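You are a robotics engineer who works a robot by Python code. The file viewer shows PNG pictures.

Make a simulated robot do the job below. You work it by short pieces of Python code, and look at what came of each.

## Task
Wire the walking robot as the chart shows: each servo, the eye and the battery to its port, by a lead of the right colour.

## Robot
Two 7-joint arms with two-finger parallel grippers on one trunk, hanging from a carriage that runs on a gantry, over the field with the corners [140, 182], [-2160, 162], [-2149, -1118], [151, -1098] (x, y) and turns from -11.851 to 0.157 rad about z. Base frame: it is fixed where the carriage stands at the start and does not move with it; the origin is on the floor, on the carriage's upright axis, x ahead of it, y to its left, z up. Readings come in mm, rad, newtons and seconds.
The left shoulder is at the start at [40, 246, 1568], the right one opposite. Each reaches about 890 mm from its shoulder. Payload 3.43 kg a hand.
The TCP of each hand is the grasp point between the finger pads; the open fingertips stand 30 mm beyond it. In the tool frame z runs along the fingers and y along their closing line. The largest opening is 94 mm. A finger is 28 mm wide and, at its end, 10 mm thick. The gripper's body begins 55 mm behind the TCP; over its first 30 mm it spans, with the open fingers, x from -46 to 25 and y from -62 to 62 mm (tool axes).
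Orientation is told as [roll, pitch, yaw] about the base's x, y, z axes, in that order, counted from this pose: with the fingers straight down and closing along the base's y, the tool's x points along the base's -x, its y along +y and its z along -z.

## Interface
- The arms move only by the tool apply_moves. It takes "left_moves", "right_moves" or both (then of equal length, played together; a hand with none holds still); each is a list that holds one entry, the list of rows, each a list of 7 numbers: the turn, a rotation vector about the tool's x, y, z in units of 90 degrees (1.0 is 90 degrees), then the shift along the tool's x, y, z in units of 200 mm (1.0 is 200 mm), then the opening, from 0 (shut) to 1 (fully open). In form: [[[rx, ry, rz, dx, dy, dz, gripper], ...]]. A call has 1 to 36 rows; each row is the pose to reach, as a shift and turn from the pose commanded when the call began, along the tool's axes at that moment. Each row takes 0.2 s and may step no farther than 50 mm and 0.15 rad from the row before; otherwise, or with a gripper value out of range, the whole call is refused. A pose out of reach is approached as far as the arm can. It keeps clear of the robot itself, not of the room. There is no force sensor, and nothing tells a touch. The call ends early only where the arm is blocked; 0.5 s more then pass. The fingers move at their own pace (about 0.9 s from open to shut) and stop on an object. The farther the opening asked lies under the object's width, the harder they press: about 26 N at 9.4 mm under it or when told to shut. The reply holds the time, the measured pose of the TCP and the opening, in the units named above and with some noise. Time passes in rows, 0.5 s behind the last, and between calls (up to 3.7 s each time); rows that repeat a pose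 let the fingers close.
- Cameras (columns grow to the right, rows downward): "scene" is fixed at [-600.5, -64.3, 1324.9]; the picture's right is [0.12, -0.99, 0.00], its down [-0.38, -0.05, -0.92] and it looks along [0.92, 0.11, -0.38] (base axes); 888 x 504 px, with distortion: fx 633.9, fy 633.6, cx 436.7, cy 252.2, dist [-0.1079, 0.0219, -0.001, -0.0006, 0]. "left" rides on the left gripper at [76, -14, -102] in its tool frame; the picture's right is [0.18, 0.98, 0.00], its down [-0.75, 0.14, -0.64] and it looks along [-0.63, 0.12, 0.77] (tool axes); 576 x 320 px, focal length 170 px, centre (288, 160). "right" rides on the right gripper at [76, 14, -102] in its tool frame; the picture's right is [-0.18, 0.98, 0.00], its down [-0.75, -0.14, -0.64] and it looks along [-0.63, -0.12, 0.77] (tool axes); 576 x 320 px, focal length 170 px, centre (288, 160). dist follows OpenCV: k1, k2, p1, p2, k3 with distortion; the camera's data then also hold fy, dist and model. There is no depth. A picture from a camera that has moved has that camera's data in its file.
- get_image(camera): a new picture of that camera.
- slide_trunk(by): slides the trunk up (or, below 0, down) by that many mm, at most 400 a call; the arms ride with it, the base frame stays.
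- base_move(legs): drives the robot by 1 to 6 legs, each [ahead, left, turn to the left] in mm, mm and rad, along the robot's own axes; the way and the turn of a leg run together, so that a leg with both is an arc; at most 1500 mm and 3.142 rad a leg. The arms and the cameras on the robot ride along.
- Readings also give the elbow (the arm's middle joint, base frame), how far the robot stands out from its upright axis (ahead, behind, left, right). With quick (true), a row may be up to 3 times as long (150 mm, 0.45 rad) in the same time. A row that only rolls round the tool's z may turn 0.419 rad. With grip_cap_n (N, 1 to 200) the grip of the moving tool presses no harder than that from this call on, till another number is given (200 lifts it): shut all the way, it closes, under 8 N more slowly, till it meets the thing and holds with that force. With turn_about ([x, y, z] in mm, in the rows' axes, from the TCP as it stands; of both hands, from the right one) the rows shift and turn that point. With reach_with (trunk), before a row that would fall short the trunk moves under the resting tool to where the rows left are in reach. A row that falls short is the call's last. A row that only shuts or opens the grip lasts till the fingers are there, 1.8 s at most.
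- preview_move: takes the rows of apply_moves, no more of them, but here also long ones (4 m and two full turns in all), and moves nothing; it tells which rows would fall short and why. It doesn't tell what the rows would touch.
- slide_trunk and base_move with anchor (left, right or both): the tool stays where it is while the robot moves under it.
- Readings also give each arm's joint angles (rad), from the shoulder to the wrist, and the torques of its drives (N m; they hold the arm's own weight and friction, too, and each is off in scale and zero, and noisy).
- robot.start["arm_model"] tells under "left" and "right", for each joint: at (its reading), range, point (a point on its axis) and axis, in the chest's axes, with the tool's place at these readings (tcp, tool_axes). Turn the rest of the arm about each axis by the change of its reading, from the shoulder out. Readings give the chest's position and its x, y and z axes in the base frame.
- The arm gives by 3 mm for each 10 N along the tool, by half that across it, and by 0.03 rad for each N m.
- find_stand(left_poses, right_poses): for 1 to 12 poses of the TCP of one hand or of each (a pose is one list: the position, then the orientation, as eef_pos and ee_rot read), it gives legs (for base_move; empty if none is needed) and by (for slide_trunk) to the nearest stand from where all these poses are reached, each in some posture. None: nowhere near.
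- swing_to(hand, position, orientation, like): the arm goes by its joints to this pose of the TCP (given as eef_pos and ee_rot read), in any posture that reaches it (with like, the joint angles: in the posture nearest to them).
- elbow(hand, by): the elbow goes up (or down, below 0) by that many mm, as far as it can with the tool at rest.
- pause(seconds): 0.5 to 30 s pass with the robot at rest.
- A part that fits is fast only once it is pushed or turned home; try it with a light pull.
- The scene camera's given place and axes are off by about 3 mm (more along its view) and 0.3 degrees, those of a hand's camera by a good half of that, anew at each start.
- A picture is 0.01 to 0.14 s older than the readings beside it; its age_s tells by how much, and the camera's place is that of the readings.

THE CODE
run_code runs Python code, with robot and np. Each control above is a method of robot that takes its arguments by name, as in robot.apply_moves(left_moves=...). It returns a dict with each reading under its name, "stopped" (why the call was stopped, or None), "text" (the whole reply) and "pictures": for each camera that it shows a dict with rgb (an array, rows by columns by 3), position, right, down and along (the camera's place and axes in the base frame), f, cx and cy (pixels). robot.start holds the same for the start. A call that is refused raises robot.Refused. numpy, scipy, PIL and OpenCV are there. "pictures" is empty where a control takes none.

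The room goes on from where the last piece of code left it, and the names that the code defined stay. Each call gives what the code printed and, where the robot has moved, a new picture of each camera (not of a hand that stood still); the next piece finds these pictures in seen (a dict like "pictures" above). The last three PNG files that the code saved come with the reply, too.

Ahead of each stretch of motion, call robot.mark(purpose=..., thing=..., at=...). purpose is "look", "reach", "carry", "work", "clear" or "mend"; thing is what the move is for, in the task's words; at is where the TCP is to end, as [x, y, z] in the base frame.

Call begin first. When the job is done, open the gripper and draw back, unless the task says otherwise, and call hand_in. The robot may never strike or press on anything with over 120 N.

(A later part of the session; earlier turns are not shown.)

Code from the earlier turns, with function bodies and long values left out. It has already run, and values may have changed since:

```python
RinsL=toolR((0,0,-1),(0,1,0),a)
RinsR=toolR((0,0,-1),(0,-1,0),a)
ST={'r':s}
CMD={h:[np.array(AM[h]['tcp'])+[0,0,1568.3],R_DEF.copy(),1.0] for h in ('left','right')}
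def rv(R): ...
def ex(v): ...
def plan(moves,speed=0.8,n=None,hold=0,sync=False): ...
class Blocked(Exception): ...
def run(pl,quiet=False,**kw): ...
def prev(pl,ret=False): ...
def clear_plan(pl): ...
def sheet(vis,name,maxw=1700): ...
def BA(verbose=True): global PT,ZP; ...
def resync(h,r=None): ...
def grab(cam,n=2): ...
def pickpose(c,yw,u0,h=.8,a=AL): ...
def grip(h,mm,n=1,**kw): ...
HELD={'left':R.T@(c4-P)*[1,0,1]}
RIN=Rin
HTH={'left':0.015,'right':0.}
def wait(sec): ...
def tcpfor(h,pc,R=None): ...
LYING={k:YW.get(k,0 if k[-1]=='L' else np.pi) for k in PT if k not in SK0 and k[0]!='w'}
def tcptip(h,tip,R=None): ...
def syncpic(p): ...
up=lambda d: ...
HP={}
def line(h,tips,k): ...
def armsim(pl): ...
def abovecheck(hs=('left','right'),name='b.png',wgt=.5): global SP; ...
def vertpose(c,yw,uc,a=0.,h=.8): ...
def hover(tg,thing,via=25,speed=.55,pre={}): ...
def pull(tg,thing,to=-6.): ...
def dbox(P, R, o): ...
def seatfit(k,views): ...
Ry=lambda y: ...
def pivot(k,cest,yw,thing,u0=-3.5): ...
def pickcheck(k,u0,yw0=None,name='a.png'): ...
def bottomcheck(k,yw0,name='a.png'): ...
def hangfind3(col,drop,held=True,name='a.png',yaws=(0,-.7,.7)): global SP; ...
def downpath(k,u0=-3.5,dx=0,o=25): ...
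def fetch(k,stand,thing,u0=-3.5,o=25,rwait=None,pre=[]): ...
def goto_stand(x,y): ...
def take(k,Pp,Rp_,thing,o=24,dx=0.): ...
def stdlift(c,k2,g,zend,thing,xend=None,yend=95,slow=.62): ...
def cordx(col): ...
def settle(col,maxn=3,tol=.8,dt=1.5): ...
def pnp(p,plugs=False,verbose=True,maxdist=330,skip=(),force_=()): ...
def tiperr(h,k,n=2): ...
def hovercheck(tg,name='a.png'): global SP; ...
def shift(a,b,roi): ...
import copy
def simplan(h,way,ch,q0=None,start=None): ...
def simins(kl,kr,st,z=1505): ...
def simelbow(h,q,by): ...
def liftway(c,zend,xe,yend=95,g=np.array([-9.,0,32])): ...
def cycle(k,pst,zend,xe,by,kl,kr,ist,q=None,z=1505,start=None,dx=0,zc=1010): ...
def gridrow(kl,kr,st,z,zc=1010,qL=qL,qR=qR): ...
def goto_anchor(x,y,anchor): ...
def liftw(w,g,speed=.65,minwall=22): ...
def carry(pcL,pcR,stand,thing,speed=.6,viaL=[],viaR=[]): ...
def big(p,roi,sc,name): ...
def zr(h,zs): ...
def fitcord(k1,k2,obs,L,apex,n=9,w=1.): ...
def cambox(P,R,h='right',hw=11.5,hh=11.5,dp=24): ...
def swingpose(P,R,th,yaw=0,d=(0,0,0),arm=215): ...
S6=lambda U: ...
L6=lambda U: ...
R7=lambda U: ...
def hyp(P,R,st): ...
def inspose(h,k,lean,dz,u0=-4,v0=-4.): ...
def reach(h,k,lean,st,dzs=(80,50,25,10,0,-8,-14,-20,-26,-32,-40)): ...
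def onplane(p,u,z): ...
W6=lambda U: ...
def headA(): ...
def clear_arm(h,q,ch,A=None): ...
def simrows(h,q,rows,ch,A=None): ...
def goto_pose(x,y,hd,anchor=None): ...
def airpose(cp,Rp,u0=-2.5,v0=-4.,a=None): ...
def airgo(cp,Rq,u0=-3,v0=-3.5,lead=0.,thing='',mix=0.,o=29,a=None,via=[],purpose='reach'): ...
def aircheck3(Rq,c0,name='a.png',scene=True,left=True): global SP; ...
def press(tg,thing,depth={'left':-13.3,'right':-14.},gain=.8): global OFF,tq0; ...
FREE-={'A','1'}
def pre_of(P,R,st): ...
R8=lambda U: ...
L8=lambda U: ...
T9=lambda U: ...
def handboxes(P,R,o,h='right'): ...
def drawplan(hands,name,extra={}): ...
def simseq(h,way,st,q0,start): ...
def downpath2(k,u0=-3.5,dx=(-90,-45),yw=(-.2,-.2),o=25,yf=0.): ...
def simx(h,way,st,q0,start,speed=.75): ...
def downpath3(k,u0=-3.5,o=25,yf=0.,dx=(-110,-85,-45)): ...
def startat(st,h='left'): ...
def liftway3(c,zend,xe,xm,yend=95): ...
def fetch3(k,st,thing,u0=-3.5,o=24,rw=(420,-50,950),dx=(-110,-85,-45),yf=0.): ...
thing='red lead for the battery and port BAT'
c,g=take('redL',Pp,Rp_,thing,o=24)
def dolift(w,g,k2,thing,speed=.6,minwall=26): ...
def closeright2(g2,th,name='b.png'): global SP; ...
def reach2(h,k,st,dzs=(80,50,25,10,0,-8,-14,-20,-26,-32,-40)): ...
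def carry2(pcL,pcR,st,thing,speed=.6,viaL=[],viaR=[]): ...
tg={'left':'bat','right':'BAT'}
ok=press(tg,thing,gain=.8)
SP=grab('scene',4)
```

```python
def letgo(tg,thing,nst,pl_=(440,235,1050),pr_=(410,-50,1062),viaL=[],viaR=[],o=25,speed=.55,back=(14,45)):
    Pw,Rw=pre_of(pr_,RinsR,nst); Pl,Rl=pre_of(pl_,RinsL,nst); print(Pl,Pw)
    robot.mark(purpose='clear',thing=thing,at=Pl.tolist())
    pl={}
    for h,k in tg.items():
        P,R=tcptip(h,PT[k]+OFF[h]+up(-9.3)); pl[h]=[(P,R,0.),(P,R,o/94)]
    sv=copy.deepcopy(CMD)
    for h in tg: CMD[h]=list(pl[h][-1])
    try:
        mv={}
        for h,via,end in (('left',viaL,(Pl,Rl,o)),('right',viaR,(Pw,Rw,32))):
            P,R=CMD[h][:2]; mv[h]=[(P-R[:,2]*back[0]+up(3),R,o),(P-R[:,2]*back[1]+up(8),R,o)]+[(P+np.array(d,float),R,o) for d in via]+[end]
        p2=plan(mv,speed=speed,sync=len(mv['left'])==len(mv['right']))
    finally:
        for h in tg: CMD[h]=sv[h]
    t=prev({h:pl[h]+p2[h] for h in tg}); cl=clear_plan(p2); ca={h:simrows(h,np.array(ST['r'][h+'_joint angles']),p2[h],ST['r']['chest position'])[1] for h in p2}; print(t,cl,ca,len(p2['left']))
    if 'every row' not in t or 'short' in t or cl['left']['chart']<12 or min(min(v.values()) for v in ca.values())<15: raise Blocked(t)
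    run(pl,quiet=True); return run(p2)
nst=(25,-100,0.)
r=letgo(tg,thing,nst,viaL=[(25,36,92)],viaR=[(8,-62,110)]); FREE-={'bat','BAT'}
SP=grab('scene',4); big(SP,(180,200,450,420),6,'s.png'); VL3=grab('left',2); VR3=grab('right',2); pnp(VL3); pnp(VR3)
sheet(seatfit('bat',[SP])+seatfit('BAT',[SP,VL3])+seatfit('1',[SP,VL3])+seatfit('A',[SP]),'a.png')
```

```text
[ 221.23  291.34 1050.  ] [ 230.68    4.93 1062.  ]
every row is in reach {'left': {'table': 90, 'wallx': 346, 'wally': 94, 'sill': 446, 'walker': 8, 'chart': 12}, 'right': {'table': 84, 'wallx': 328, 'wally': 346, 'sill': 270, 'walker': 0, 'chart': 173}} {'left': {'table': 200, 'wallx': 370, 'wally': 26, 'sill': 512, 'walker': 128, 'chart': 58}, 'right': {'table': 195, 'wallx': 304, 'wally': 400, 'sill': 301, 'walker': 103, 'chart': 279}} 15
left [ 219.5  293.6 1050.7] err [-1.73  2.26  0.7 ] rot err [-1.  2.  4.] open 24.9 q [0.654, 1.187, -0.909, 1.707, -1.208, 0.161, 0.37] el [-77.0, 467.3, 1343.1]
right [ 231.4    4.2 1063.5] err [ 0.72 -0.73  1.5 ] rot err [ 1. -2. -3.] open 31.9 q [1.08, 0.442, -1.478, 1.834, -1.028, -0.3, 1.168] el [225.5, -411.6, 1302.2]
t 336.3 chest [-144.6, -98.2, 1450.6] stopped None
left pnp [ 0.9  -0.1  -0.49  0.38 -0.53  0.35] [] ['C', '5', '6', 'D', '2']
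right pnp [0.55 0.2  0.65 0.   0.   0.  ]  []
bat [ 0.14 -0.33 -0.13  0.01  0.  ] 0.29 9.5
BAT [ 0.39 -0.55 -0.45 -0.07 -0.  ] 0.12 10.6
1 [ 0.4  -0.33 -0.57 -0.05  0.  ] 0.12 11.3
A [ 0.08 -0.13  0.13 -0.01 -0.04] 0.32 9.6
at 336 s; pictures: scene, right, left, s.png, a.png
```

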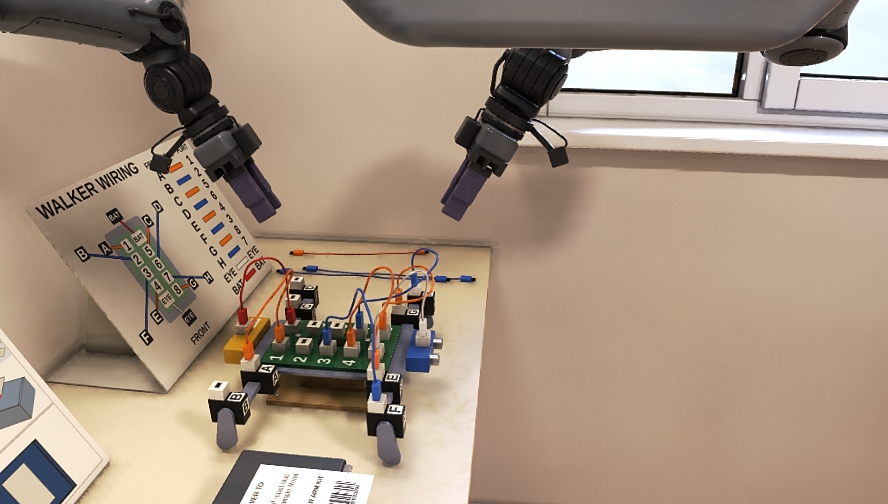

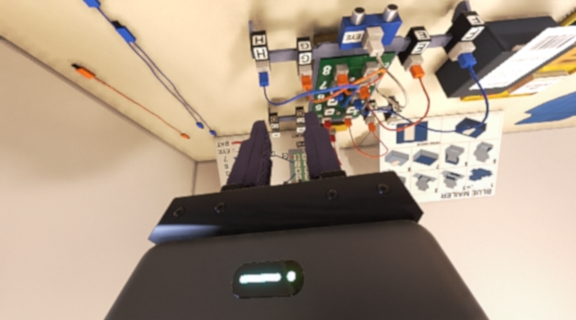

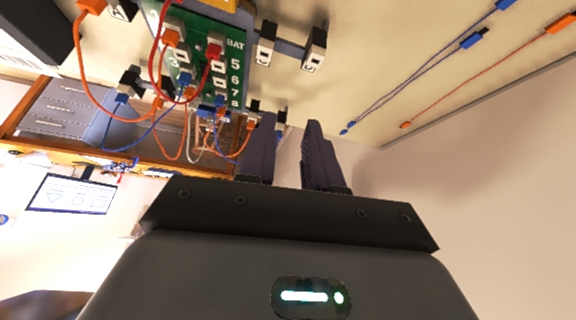

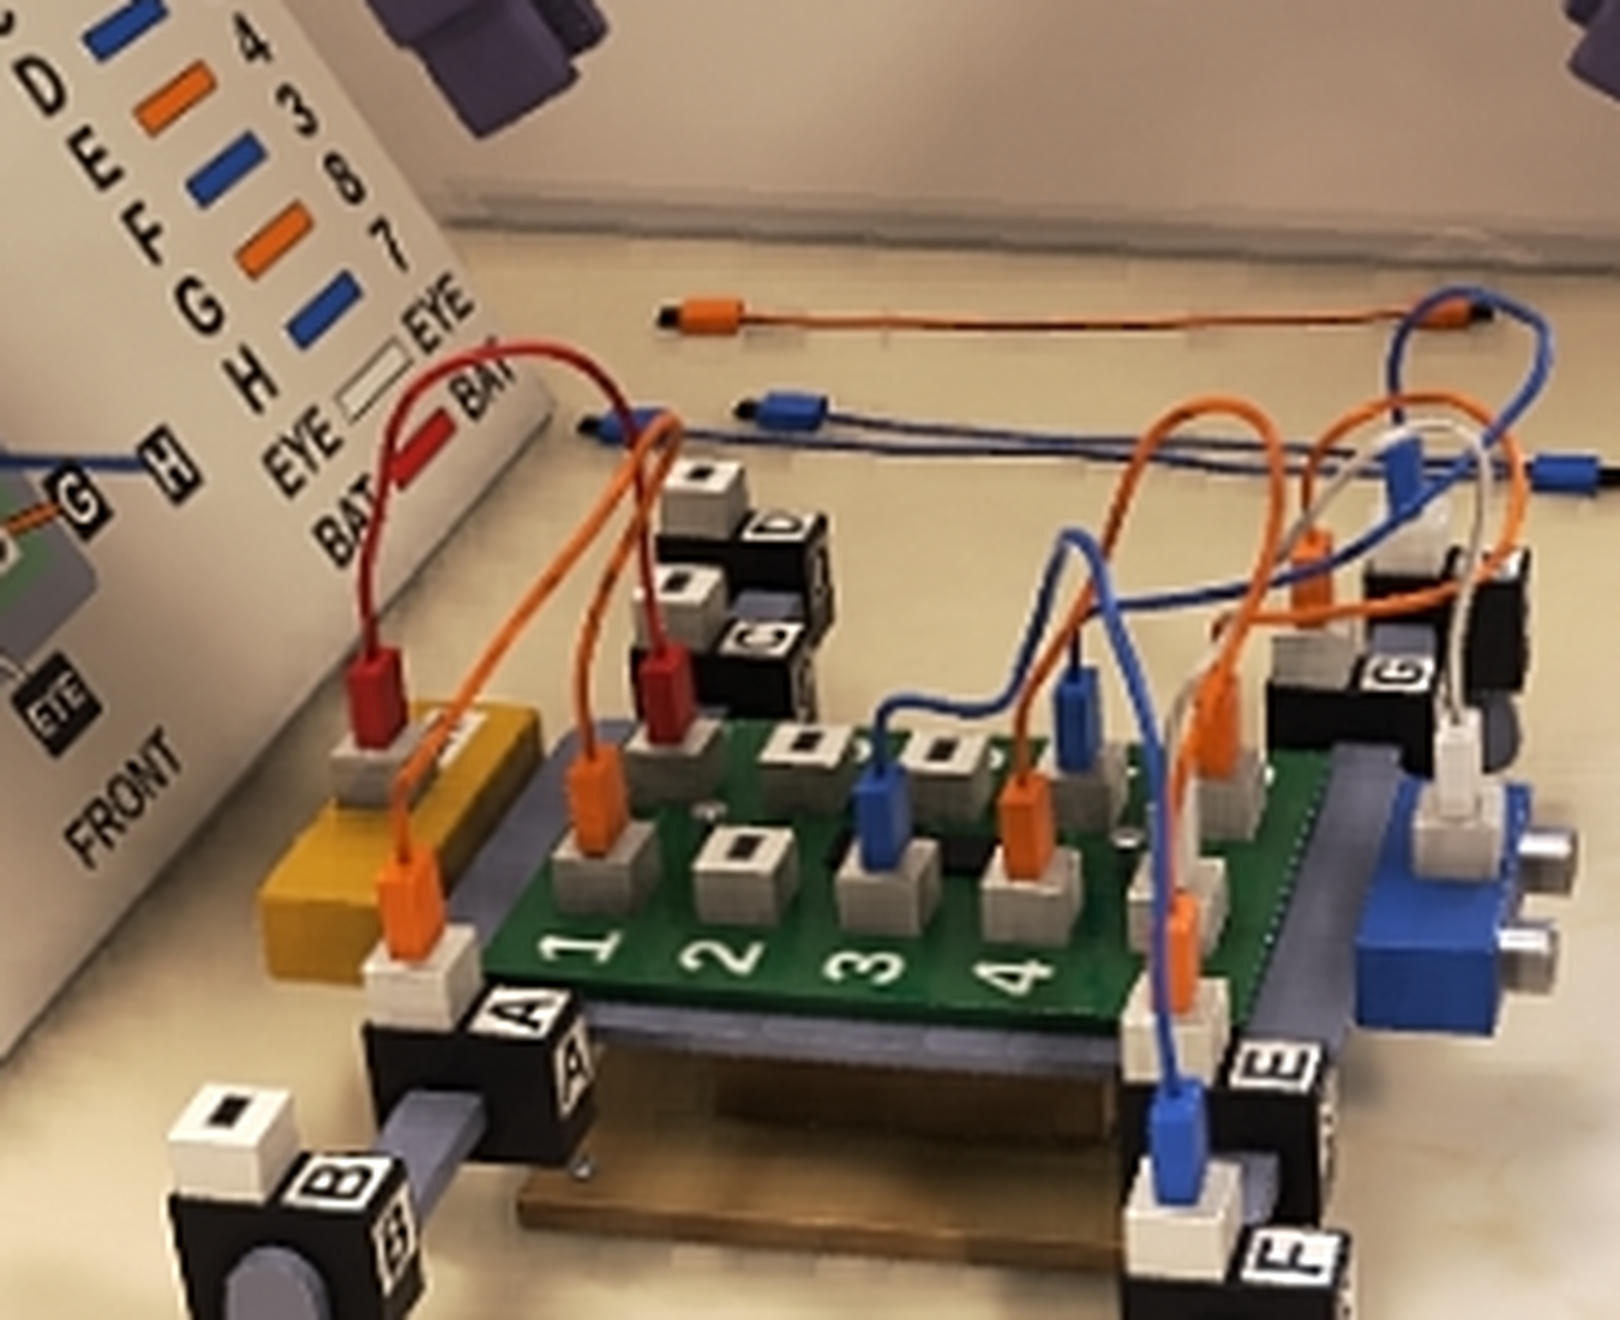

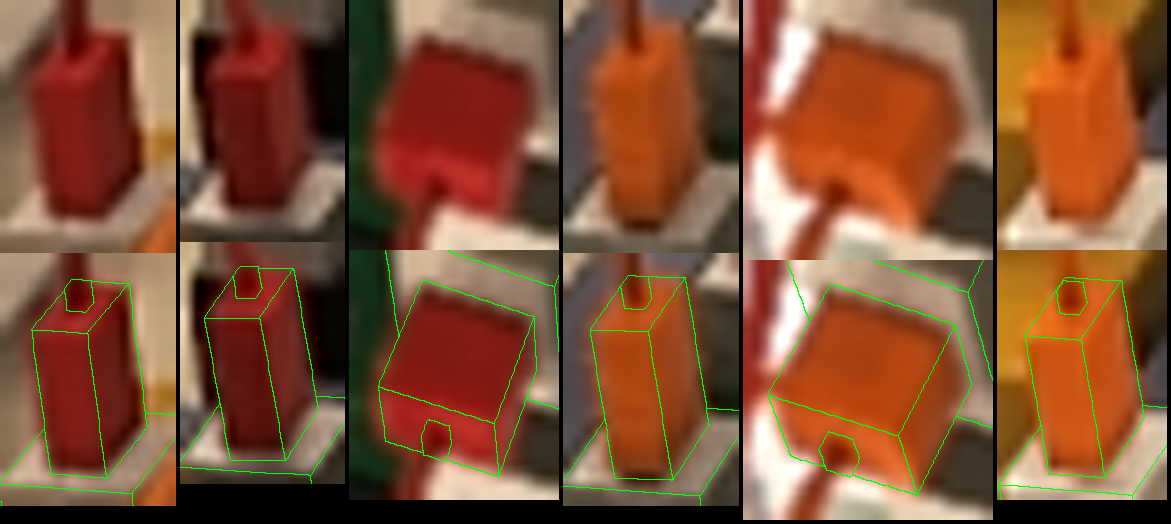

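```python
resync('left'); resync('right'); q0=np.array(ST['r']['left_joint angles']); k='b2L'; zc=ST['r']['chest position'][2]; okst=[]
for st in [(25,-100,0,zc),(10,-100,0,zc),(40,-100,0,zc)]:
    way=downpath(k,o=24)+[(*pickpose(PT[k],0,-3.5),24)]
    qs,xs,w,gap,cl=simx('left',way,st,q0,startat(st)); lw=liftway(PT[k],1154,410); qs2,xs2,w2,gap2,cl2=simx('left',lw,st,qs[-1],way[-1],.62)
    print(st,qs[-1].round(2),round(w,3),round(gap),'lift',qs2[-1].round(2),round(w2,3),round(gap2),qs2[:,5].min().round(2),cl2); okst.append(max(w,w2)<.01 and qs2[-1,1]>0)
assert okst[0]
thing='blue lead for servo B and port 2'
def fetch(k,st,thing,u0=-3.5,o=24,rw=(410,-50,950),pre=[]):
    robot.mark(purpose='reach',thing=thing,at=pickpose(PT[k],LYING[k],u0)[0].tolist())
    if st: goto_pose(*st[:3])
    resync('left'); resync('right')
    pl=plan({'left':pre+downpath(k,u0,o=o),'right':[(rw,RinsR,32)]},speed=.72); t=prev(pl); a=armsim(pl); cl=clear_plan(pl); ca=simrows('left',np.array(ST['r']['left_joint angles']),pl['left'],ST['r']['chest position'])[1]; print(cl,a,ca,t)
    if 'every row' not in t or 'short' in t or a['left'][2]<78 or min(cl['left'].values())<12 or min(cl['right'].values())<12 or ca['wallx']<28: raise Blocked('plan')
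    run(pl); return pickcheck(k,u0)
Pp,Rp_=fetch(k,(25,-100,0),thing)
```

```text
(25, -100, 0, 1450.6) [ 0.89  0.17 -2.17  0.51 -1.33 -0.65  0.83] 0.0 144 lift [ 1.5   1.23 -1.62  2.18 -1.06  0.22  0.97] 0.0 161 -0.67 {'table': 64, 'wallx': 82, 'wally': 55, 'sill': 153, 'walker': 132, 'chart': 151}
(10, -100, 0, 1450.6) [ 0.85  0.16 -2.    0.39 -1.27 -0.78  0.66] 0.0 142 lift [ 1.34  1.19 -1.42  2.12 -1.14  0.21  0.94] 0.0 155 -0.78 {'table': 64, 'wallx': 82, 'wally': 60, 'sill': 163, 'walker': 132, 'chart': 151}
(40, -100, 0, 1450.6) [ 0.92  0.19 -2.28  0.62 -1.37 -0.58  0.96] 0.0 145 lift [ 1.61  1.26 -1.75  2.23 -1.01  0.21  1.  ] 0.0 165 -0.6 {'table': 64, 'wallx': 83, 'wally': 51, 'sill': 149, 'walker': 132, 'chart': 151}
left [ 437.4  238.6 1050.4] err [ 0.34 -1.63  0.66] rot err [-0. -2.  2.] open 24.9 q [0.656, 1.187, -0.909, 1.707, -1.208, 0.161, 0.37] el [169.4, 453.1, 1343.3]
right [ 407.5  -46.5 1063.2] err [-2.68  1.27  0.42] rot err [-2.  0.  1.] open 31.9 q [1.08, 0.442, -1.478, 1.834, -1.028, -0.302, 1.169] el [349.3, -458.7, 1300.9]
t 338.0 chest [24.2, -98.9, 1450.2] stopped None
[[1.0, 0.0044, 0.0003], [-0.0044, 1.0, -0.0001], [-0.0003, 0.0001, 1.0]]
{'left': {'table': 37, 'wallx': 114, 'wally': 200, 'sill': 286, 'walker': 117, 'chart': 45}, 'right': {'table': 98, 'wallx': 158, 'wally': 605, 'sill': 96, 'walker': 127, 'chart': 422}} {'left': ([1.05, 0.36, -2.13, 0.93, -1.44, -0.67, 0.98], [338.0, 242.0, 1273.0], 141), 'right': ([0.93, 0.4, -1.59, 1.59, -0.79, -0.3, 0.9], [325.0, -447.0, 1256.0], 177)} {'table': 106, 'wallx': 78, 'wally': 63, 'sill': 157, 'walker': 147, 'chart': 164} every row is in reach
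left [453.2 331.3 884.8] err [-1.12  0.82 -1.38] rot err [-2.  1. -4.] open 23.9 q [1.004, 0.394, -1.988, 0.923, -1.461, -0.782, 0.925] el [327.6, 252.0, 1263.8]
right [409.6 -50.5 949.1] err [-0.4 -0.5 -0.9] rot err [-2. -1.  3.] open 31.9 q [0.92, 0.401, -1.574, 1.592, -0.803, -0.309, 0.887] el [323.6, -449.8, 1251.2]
t 342.8 chest [23.8, -99.4, 1450.5] stopped None
left pnp [-0.27  0.37 -0.03  0.11  0.09  0.21] [] ['o1L']
b2L [455.45 357.71 823.85] 0.021 move [  2.33   3.8  -37.53]
at 343 s; pictures: scene, right, left, a.png
```

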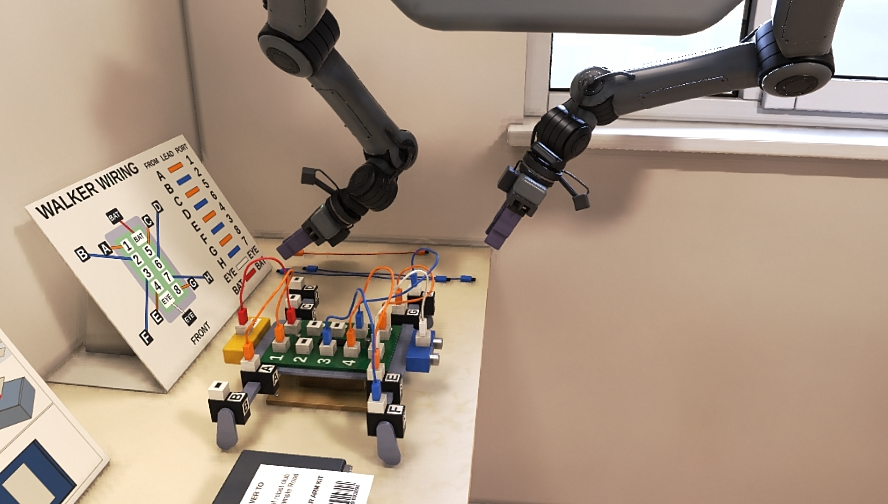

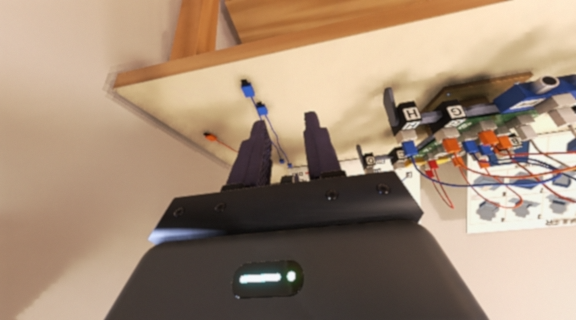

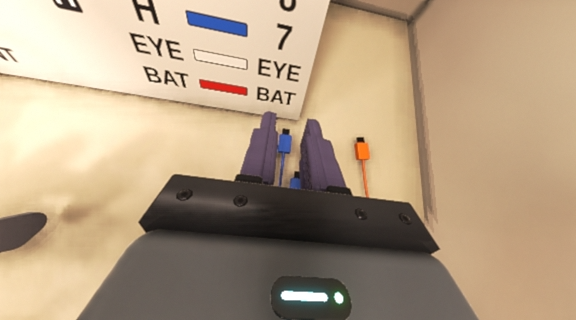

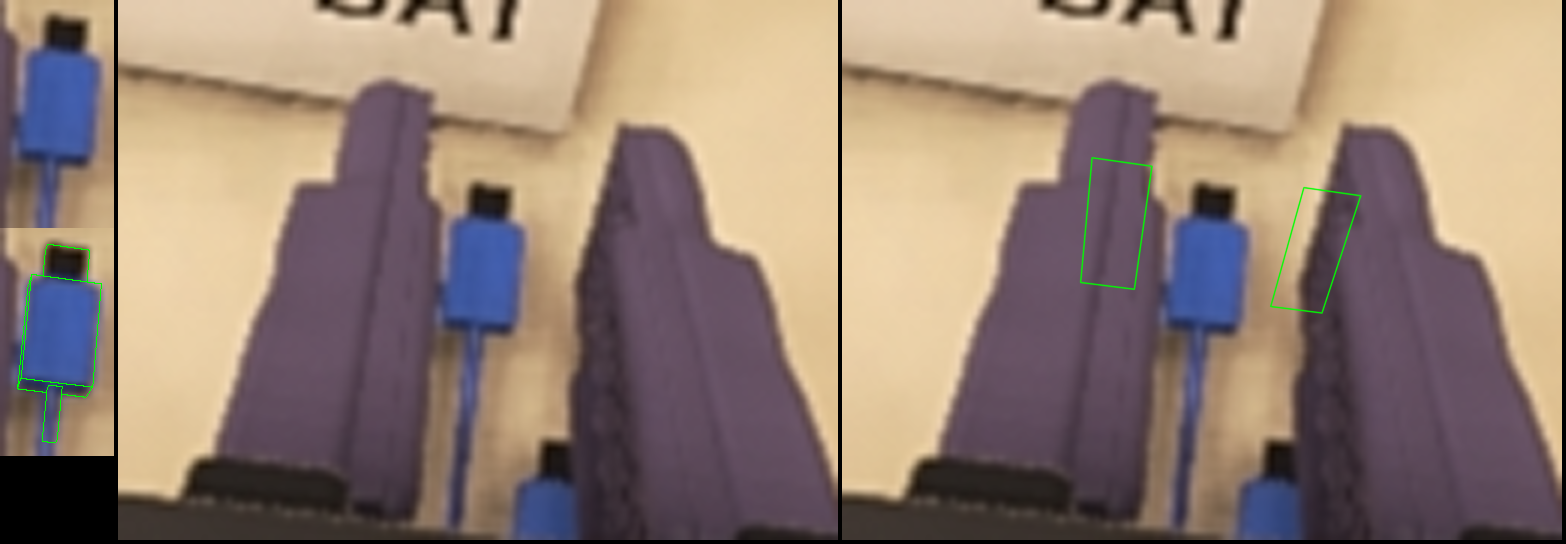

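```python
PT['b2R']=np.array([455.,56,823.85])
c,g=take('b2L',Pp,Rp_,thing,o=24)
r=stdlift(c,'b2R',g,1154,thing,xend=410)
```

```text
{'left': ([0.87, 0.14, -2.15, 0.42, -1.32, -0.64, 0.79], [311.0, 169.0, 1219.0], 159)} every row is in reach
[0.862, 0.166, -2.032, 0.438, -1.328, -0.754, 0.747] 23.9
c1 height 1.75 u0 -4.84 side 1.08 yaw diff -0.005 g [-9.98  1.08 33.27]
Traceback (most recent call last):
  File "code168", line 2, in <module>
    c,g=take('b2L',Pp,Rp_,thing,o=24)
        ~~~~^^^^^^^^^^^^^^^^^^^^^^^^^
  File "code91", line 14, in take
    c,g=bottomcheck(k,LYING[k]); r=grip('left',0); print('opening',r['left_opening']); assert 12<r['left_opening']<14; resync('left'); return c,g
        ~~~~~~~~~~~^^^^^^^^^^^^
  File "code82", line 9, in bottomcheck
    if not(-1.<c1[2]-ZT<2. and abs(g[1])<3.5 and 30<g[2]<33.2): raise Blocked('bad grasp pose')
                                                                ^^^^^^^^^^^^^^^^^^^^^^^^^^^^^^^
Blocked: bad grasp pose
at 344 s; pictures: scene, left, a.png
```

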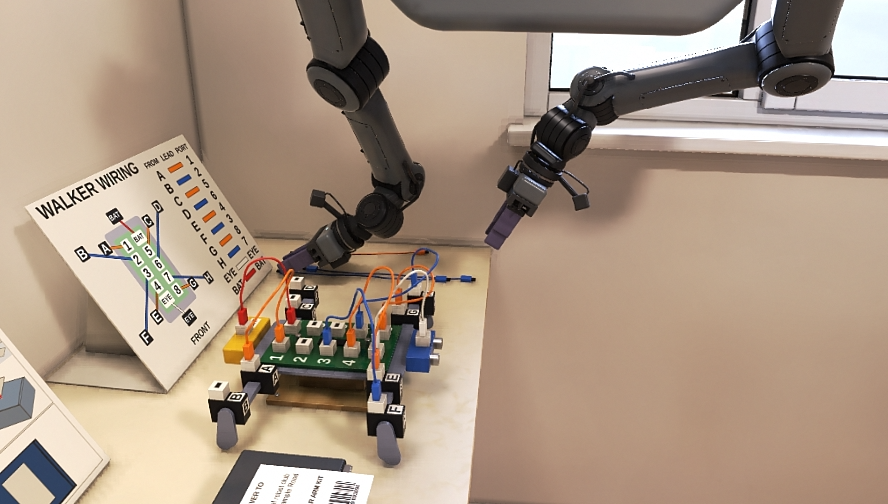

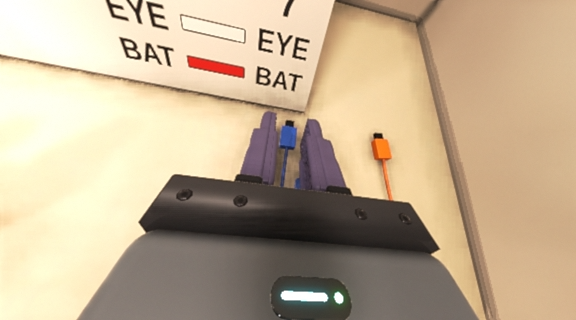

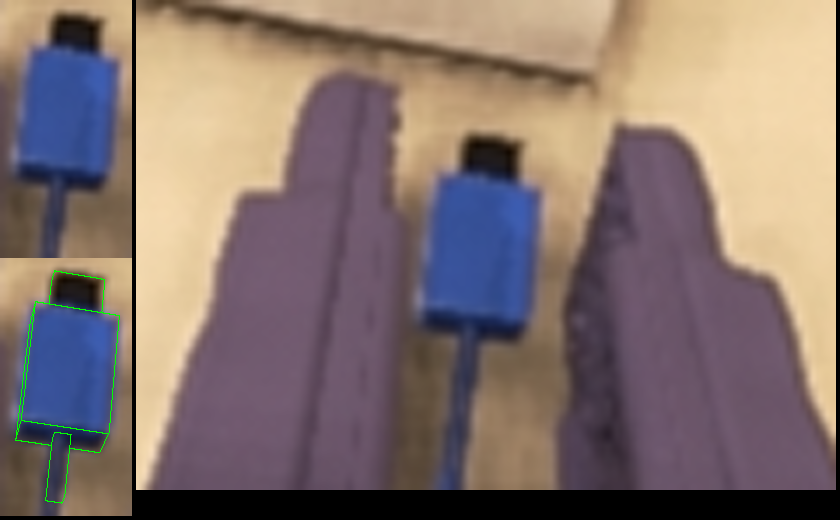

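```python
P,R,o=CMD['left']; robot.mark(purpose='reach',thing=thing,at=(P+[.8,1.9,-.9]).tolist())
r=run({'left':[(P+[.8,1.9,-.9],R,o)]},quiet=True); c,g=bottomcheck('b2L',.021); r=grip('left',0); print('opening',r['left_opening']); assert 12<r['left_opening']<14; resync('left')
r=stdlift(c,'b2R',g,1154,thing,xend=410)
```

```text
c1 height 0.63 u0 -2.47 side 0.24 yaw diff -0.006 g [-10.19   0.24  30.65]
opening 12.9
30 {'left': {'table': 6, 'wallx': 110, 'wally': 181, 'sill': 219, 'walker': 117, 'chart': 27}} {'left': ([1.35, 1.22, -1.45, 2.16, -1.12, 0.2, 0.96], [205.0, 455.0, 1423.0], 156)} every row is in reach
arm clearance {'table': 64, 'wallx': 74, 'wally': 55, 'sill': 158, 'walker': 137, 'chart': 150}
left [ 408.   118.7 1174.4] err [-2.   -0.22 -1.64] rot err [ 5. -1.  3.] open 12.9 q [1.384, 1.218, -1.489, 2.176, -1.107, 0.194, 0.972] el [205.4, 453.4, 1425.8]
t 352.1 chest [23.9, -99.4, 1450.9] stopped None
at 352 s; pictures: scene, left, a.png
```

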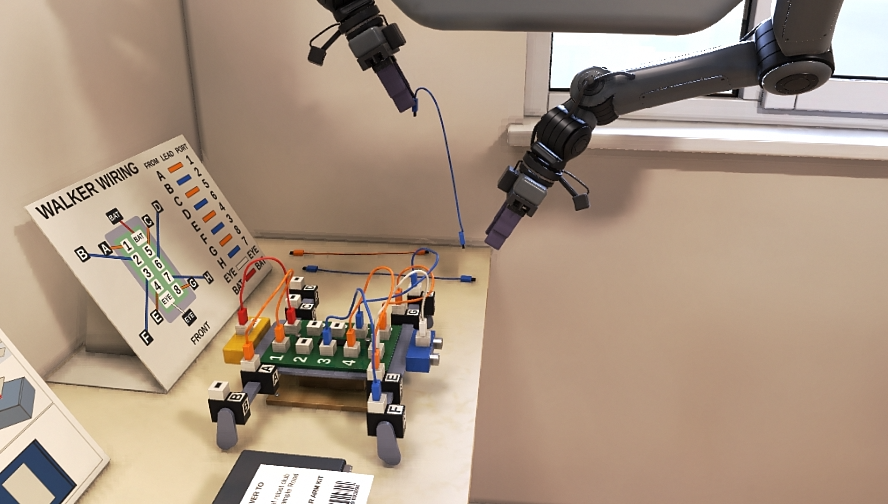

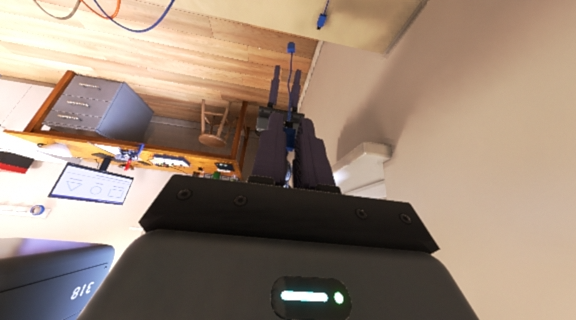

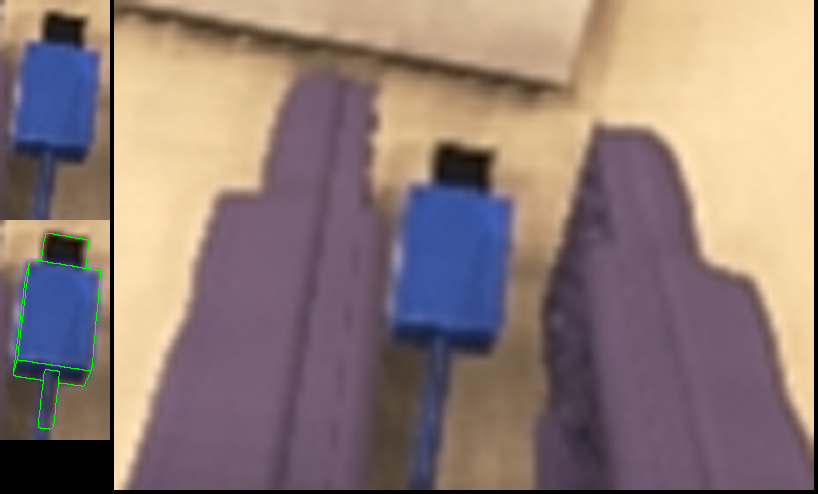

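```python
def settle2(col,tol=.7,maxn=4):
    xs=[cordx(col)]
    for i in range(2*maxn):
        wait(.5 if i%2==0 else .75); xs.append(cordx(col))
        if len(xs)>=3 and np.ptp(xs[-3:])<tol: break
    print(np.round(xs,2),ST['r']['t'])
settle2('b'); cp,Rq=hangfind3('b',236,yaws=(0,),name='b.png'); print(cp,HELD,HTH)
```

```text
[22.04 21.08 20.08 19.97 19.97] 358.6
left held [-9.44  0.19 30.91] th 0.01 tip [-0.68  0.19 45.72] sd [0.09 0.14 0.12 0.01] 7.7
  try 0 8.6 [412.9   54.24 916.67] yaw 0.25 u [ 0.01 -0.07 -1.  ]
[412.9   54.24 916.67] {'left': array([-9.44,  0.19, 30.91]), 'right': array([ 0.15,  0.2 , 27.  ])} {'left': np.float64(0.010291879627485517), 'right': -0.012}
at 359 s; pictures: scene, b.png
```

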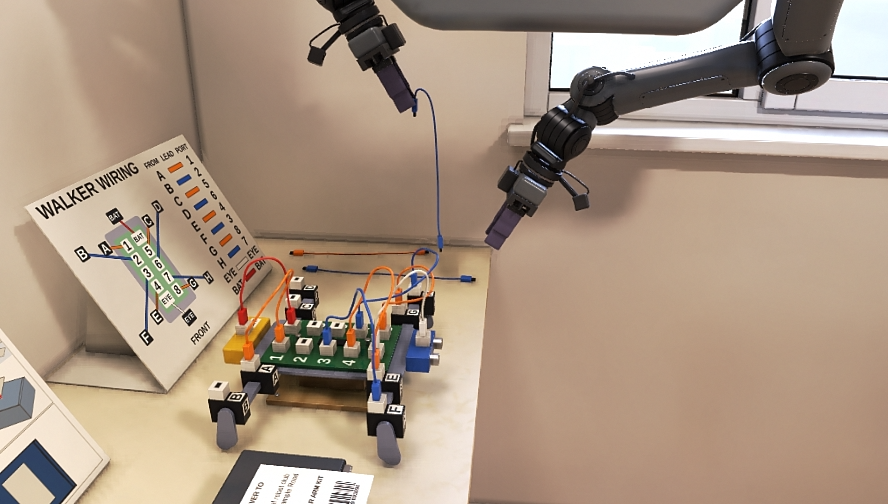

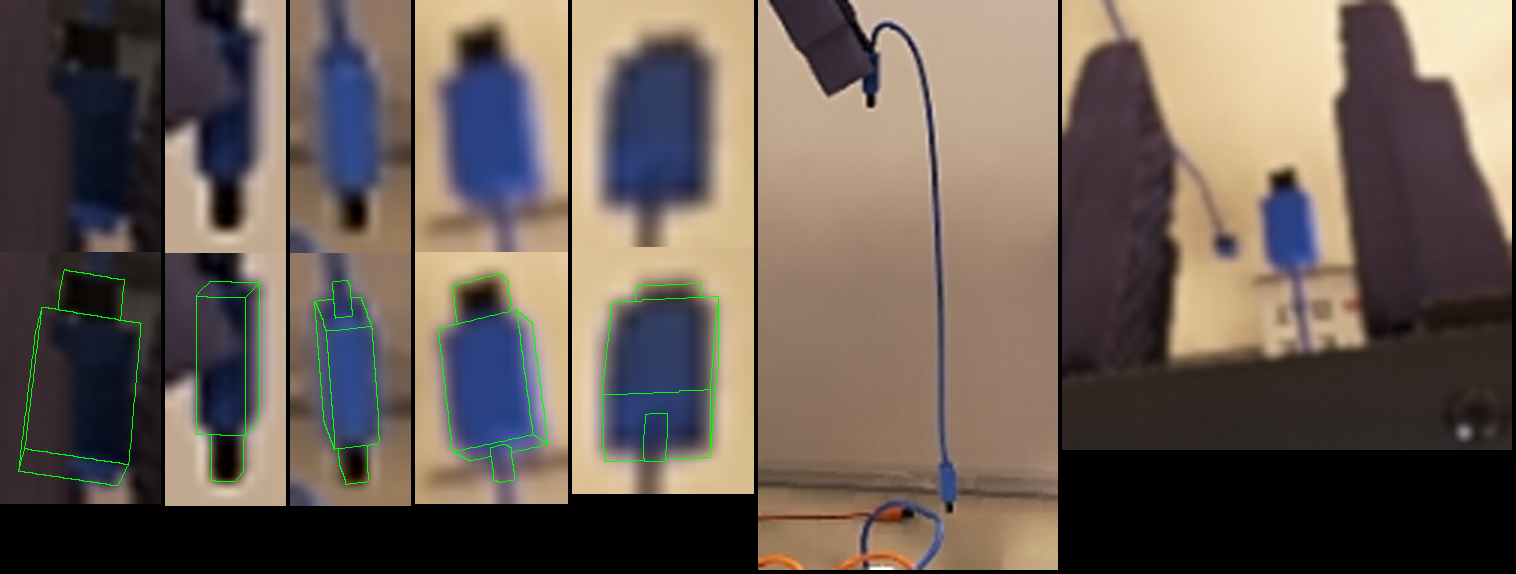

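```python
def gripok(g2,th2,Rq2,vmax=-4.,vmin=-11.):
    P,R=HP['right']['tp']; Ri=ex([0,th2,0])@RIN; d=np.array([-14,0,30])-g2; off=rv(Ri.T@R.T@Rq2); u0,v0=d@Ri[:,1],d@Ri[:,2]+3.6
    return abs(g2[1])<4 and vmin<v0<vmax and -6.2<u0<-2.8 and abs(off[1])<.1 and abs(off[2])<.07 and abs(th2)<.09
cp,Rq=airgo(cp,Rq,u0=-4.2,v0=-7.,lead=.5,thing=thing)
cp,Rq2,g2,th2=aircheck3(Rq,cp); good=gripok(g2,th2,Rq2); print(good)
if good: closeright2(g2,th2); print(HELD,HTH)
```

```text
{'right': {'table': 87, 'wallx': 128, 'wally': 513, 'sill': 71, 'walker': 112, 'chart': 328}} {'right': ([1.01, 0.04, -1.65, 1.21, -0.92, -0.16, 0.76], [351.0, -327.0, 1268.0], 177)} every row is in reach
right [415.7  40.6 940.2] err [-1.14  0.33 -0.67] rot err [ 4. -2. -7.] open 28.9 q [0.998, 0.047, -1.635, 1.213, -0.918, -0.171, 0.749] el [351.1, -327.0, 1264.0]
t 360.5 chest [23.8, -99.4, 1450.9] stopped None
[np.float64(9.0), np.float64(9.0), np.float64(10.8)]
plug [412.53  56.92 916.56  -0.01   0.04  -0.  ] g [-4.03 -1.09 29.36] u0 -4.4 v0 -5.3 th -0.008 rot off (plug axes) [ 0.    0.03 -0.  ] [0.04 0.08 0.07 0.01 0.01 0.  ]
True
opening 13.2
right held [-3.96  0.23 29.18] th -0.017 tip [ 4.38  0.23 44.22] sd [0.13 0.08 0.12 0.01] 10.6
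right held [-3.98  0.23 29.15] th -0.015 tip [ 4.4   0.23 44.18] sd [0.15 0.09 0.13 0.01] 10.7
right held [-3.86  0.19 29.18] th -0.022 tip [ 4.42  0.19 44.26] sd [0.15 0.09 0.13 0.01] 10.7
right held [-8.39 -0.56 35.58] th 0.145 tip [ 2.27 -0.56 49.07] sd [0.11 0.1  0.17 0.01] 12.2
u0 -4.1 v0 -5.6
{'left': array([-9.44,  0.19, 30.91]), 'right': array([-3.96,  0.23, 29.18])} {'left': np.float64(0.010291879627485517), 'right': np.float64(-0.0173604348072749)}
at 361 s; pictures: scene, right, a.png, b.png
```

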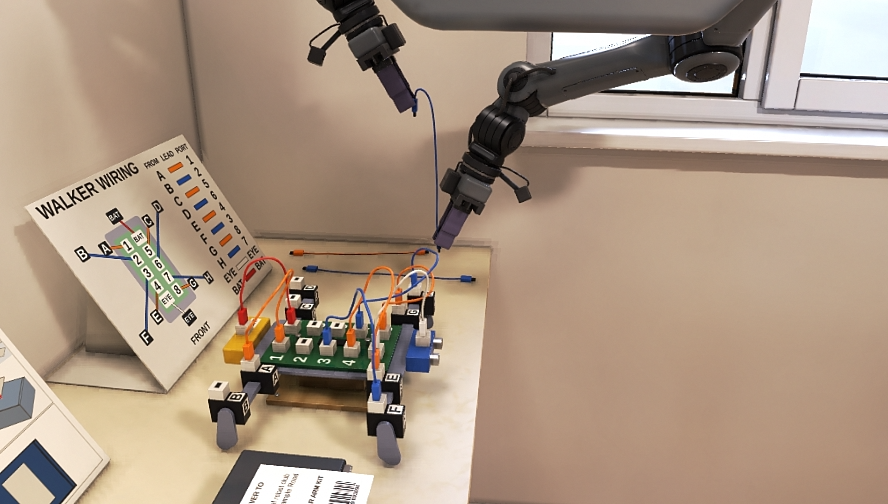

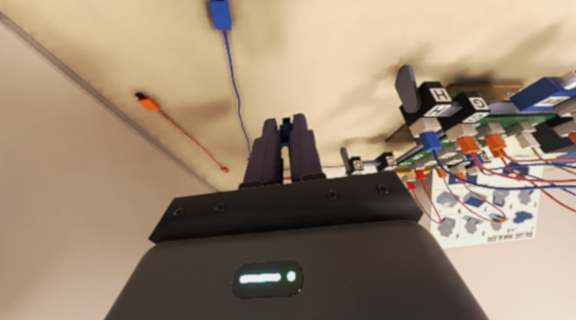

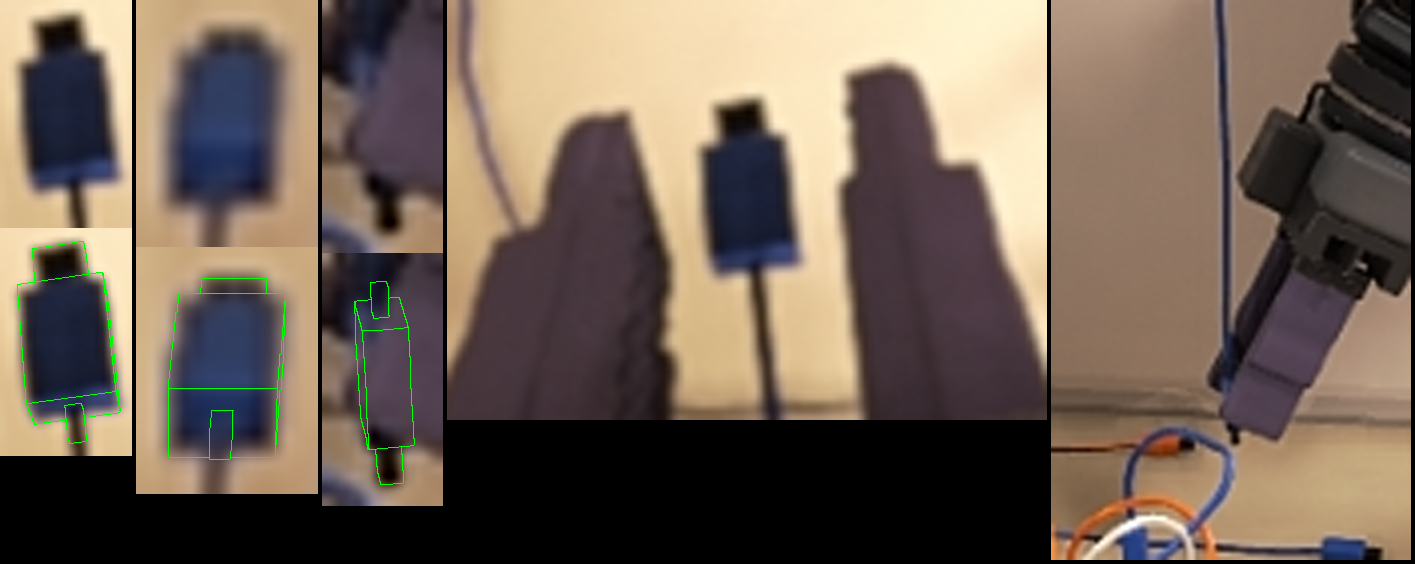

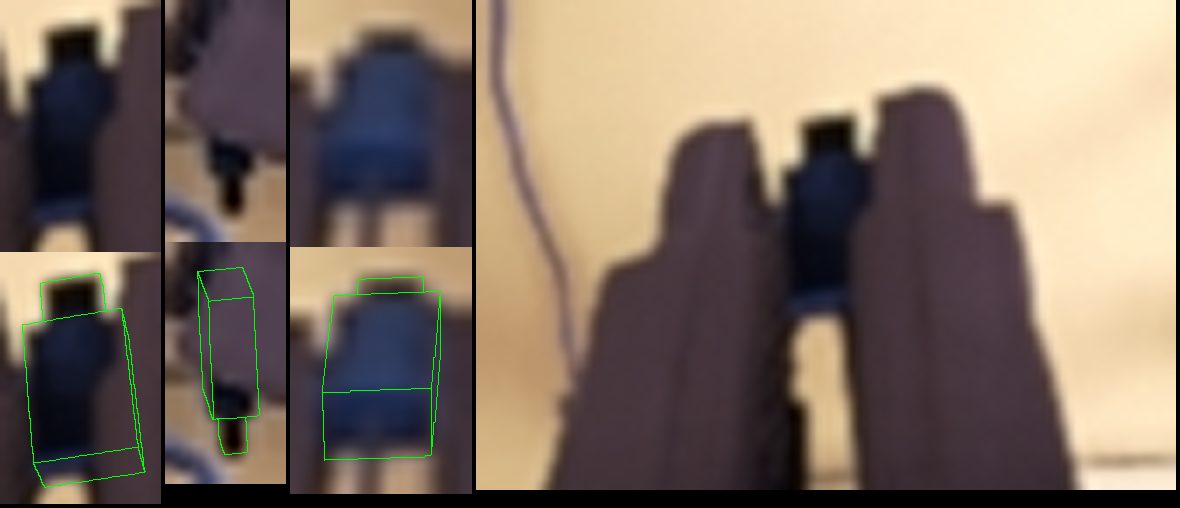

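```python
resync('right'); resync('left'); stB=(-215,-98,.145)
print([(x,reach2('right','2',(x,-98,.145),dzs=(125,90,50,25,10,0,-8,-14,-20,-26,-32,-40)),reach2('left','B',(x,-98,.145),dzs=(120,80,40,0,-15,-25))) for x in (-190,-215,-240,-265)])
assert reach2('right','2',stB)=='ok'
r=carry2((-39.5,258,1047),(82.5,177,1043),stB,thing)
oldR=(HELD['right'].copy(),HTH['right'])
abovecheck(name='a.png',wgt=.4); print(HELD,HTH)
syncpic(HP['right']); print(prev({'right':line('right',[up(z) for z in (80,50,35,20,6,0,-8,-14,-20,-26)],'2')}))
```

```text
[(-190, 'ok', 'ok'), (-215, 'ok', 'ok'), (-240, 'ok', 'ok'), (-265, 'ok', 'ok')]
{'left': {'table': 216, 'wallx': 165, 'wally': 185, 'sill': 226, 'walker': 124, 'chart': 120}, 'right': {'table': 90, 'wallx': 139, 'wally': 443, 'sill': 91, 'walker': 115, 'chart': 319}} {'left': ([1.12, 1.71, -1.72, 2.22, -0.88, 0.21, 0.29], [46.0, 487.0, 1453.0], 185), 'right': ([1.01, -0.03, -1.47, 1.59, -1.1, -0.58, 1.44], [352.0, -303.0, 1273.0], 176)} {'left': {'table': 325, 'wallx': 175, 'wally': 26, 'sill': 318, 'walker': 238, 'chart': 174}, 'right': {'table': 204, 'wallx': 120, 'wally': 496, 'sill': 85, 'walker': 184, 'chart': 425}} every row is in reach
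left [ 253.6  252.6 1068.4] err [ 3.1   0.48 -0.41] rot err [-4. -5. -2.] open 12.9 q [1.072, 1.702, -1.684, 2.218, -0.876, 0.216, 0.281] el [48.6, 486.4, 1455.2]
right [ 356.9  112.4 1066.8] err [ 2.05 -1.25  0.2 ] rot err [-5.  3.  2.] open 13.1 q [1.014, -0.03, -1.473, 1.59, -1.105, -0.565, 1.44] el [353.9, -300.1, 1273.7]
t 363.9 chest [23.9, -99.4, 1450.9] stopped None
left [ -37.6  283.2 1067.4] err [ 1.4   0.7  -0.01] rot err [-1. -4. -1.] open 12.9 q [1.072, 1.702, -1.682, 2.22, -0.876, 0.215, 0.284] el [-271.2, 489.5, 1454.0]
right [  84.8  158.5 1066.4] err [ 1.5 -1.1  1.2] rot err [-6.  3.  4.] open 13.1 q [1.014, -0.03, -1.473, 1.59, -1.105, -0.565, 1.438] el [141.4, -254.0, 1274.4]
t 365.9 chest [-215.4, -96.7, 1449.5] stopped None
[[0.99, 0.1409, -0.0002], [-0.1409, 0.99, 0.0], [0.0002, 0.0, 1.0]]
left pnp [ 0.72 -0.99  0.2  -0.54 -0.59 -0.64] [] ['B', '2']
left held [-9.26 -0.01 30.09] th -0.023 tip [-1.01 -0.01 45.18] sd [0.13 0.11 0.11 0.01] 10.1
   tip change [-0.33 -0.2  -0.54]
right pnp [ 1.17  0.09  0.65  0.05 -0.5  -0.5 ] [] ['C', '5', '6', 'B', '2']
right held [-3.21  0.02 28.43] th -0.063 tip [ 4.44  0.02 43.84] sd [0.18 0.13 0.21 0.02] 11.8
   tip change [ 0.06 -0.22 -0.38]
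{'left': array([-9.37,  0.11, 30.58]), 'right': array([-3.66,  0.15, 28.88])} {'left': np.float64(-0.003147073674656927), 'right': np.float64(-0.03544830067891976)}
every row is in reach
at 366 s; pictures: scene, right, left, a.png
```

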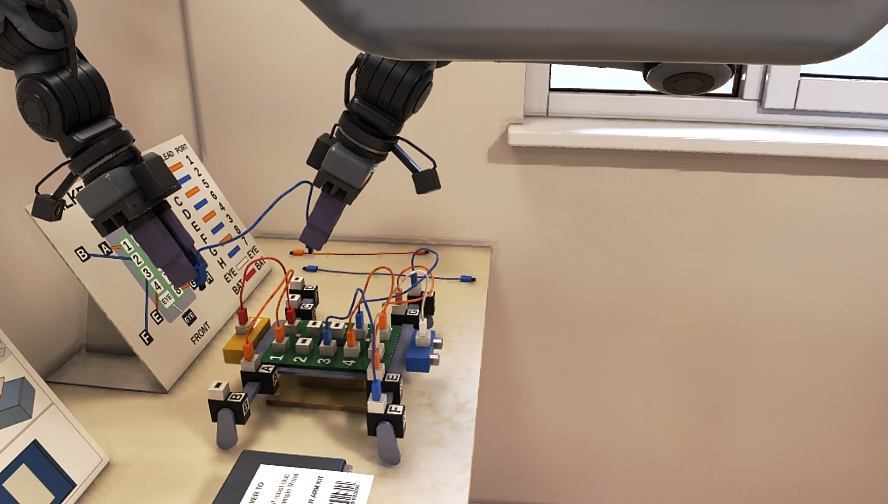

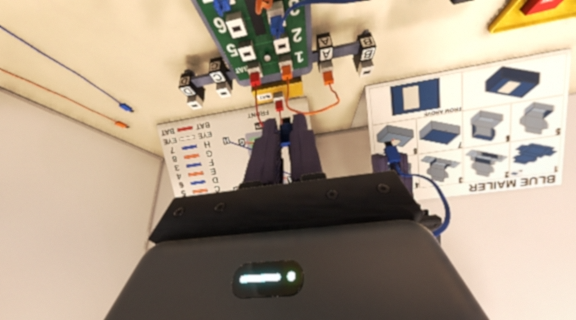

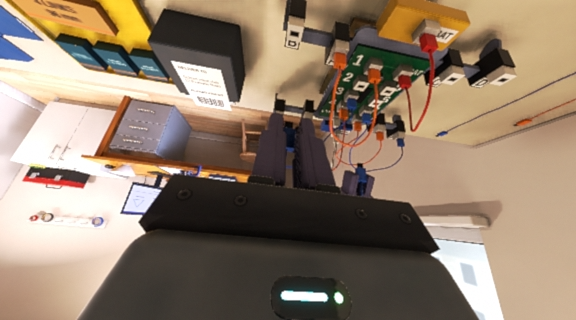

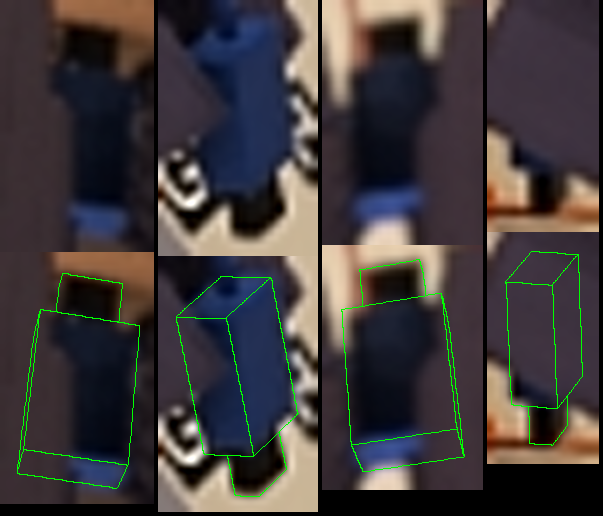

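```python
HTH['right']=-.025; HTH['left']=.003
tg={'left':'B','right':'2'}
es=hover(tg,thing,via=24,speed=.5,pre={'right':[tcpfor('right',(82.5,179,995)),tcpfor('right',(82.5,187,962))],'left':[tcpfor('left',(-39.5,257.5,1000))]}); big(SP,(180,200,450,420),6,'s.png')
```

```text
{'left': ([0.92, 1.47, -1.85, 1.97, -0.6, 0.14, 0.19], [-212.0, 490.0, 1403.0], 187), 'right': ([0.88, -0.1, -1.65, 1.28, -0.77, -0.51, 1.14], [104.0, -236.0, 1236.0], 174)} every row is in reach
left [-39.8 281.1 953.7] err [-0.04  0.32  0.16] rot err [-2. -2.  2.] open 12.9 q [0.887, 1.468, -1.815, 1.963, -0.597, 0.145, 0.183] el [-212.3, 488.4, 1400.7]
right [ 83.3 177.4 947.4] err [ 0.47  0.12 -0.08] rot err [ 5.  2. -1.] open 13.1 q [0.88, -0.094, -1.646, 1.278, -0.763, -0.506, 1.131] el [101.4, -234.0, 1237.2]
t 368.7 chest [-216.2, -97.9, 1451.0] stopped None
left B tip [ 0.96 -0.56  6.77] ['C', '5', 'B', '2']
right 2 tip [0.51 0.26 6.49] ['C', '5', '6', 'B']
at 369 s; pictures: scene, right, left, a.png, s.png
```

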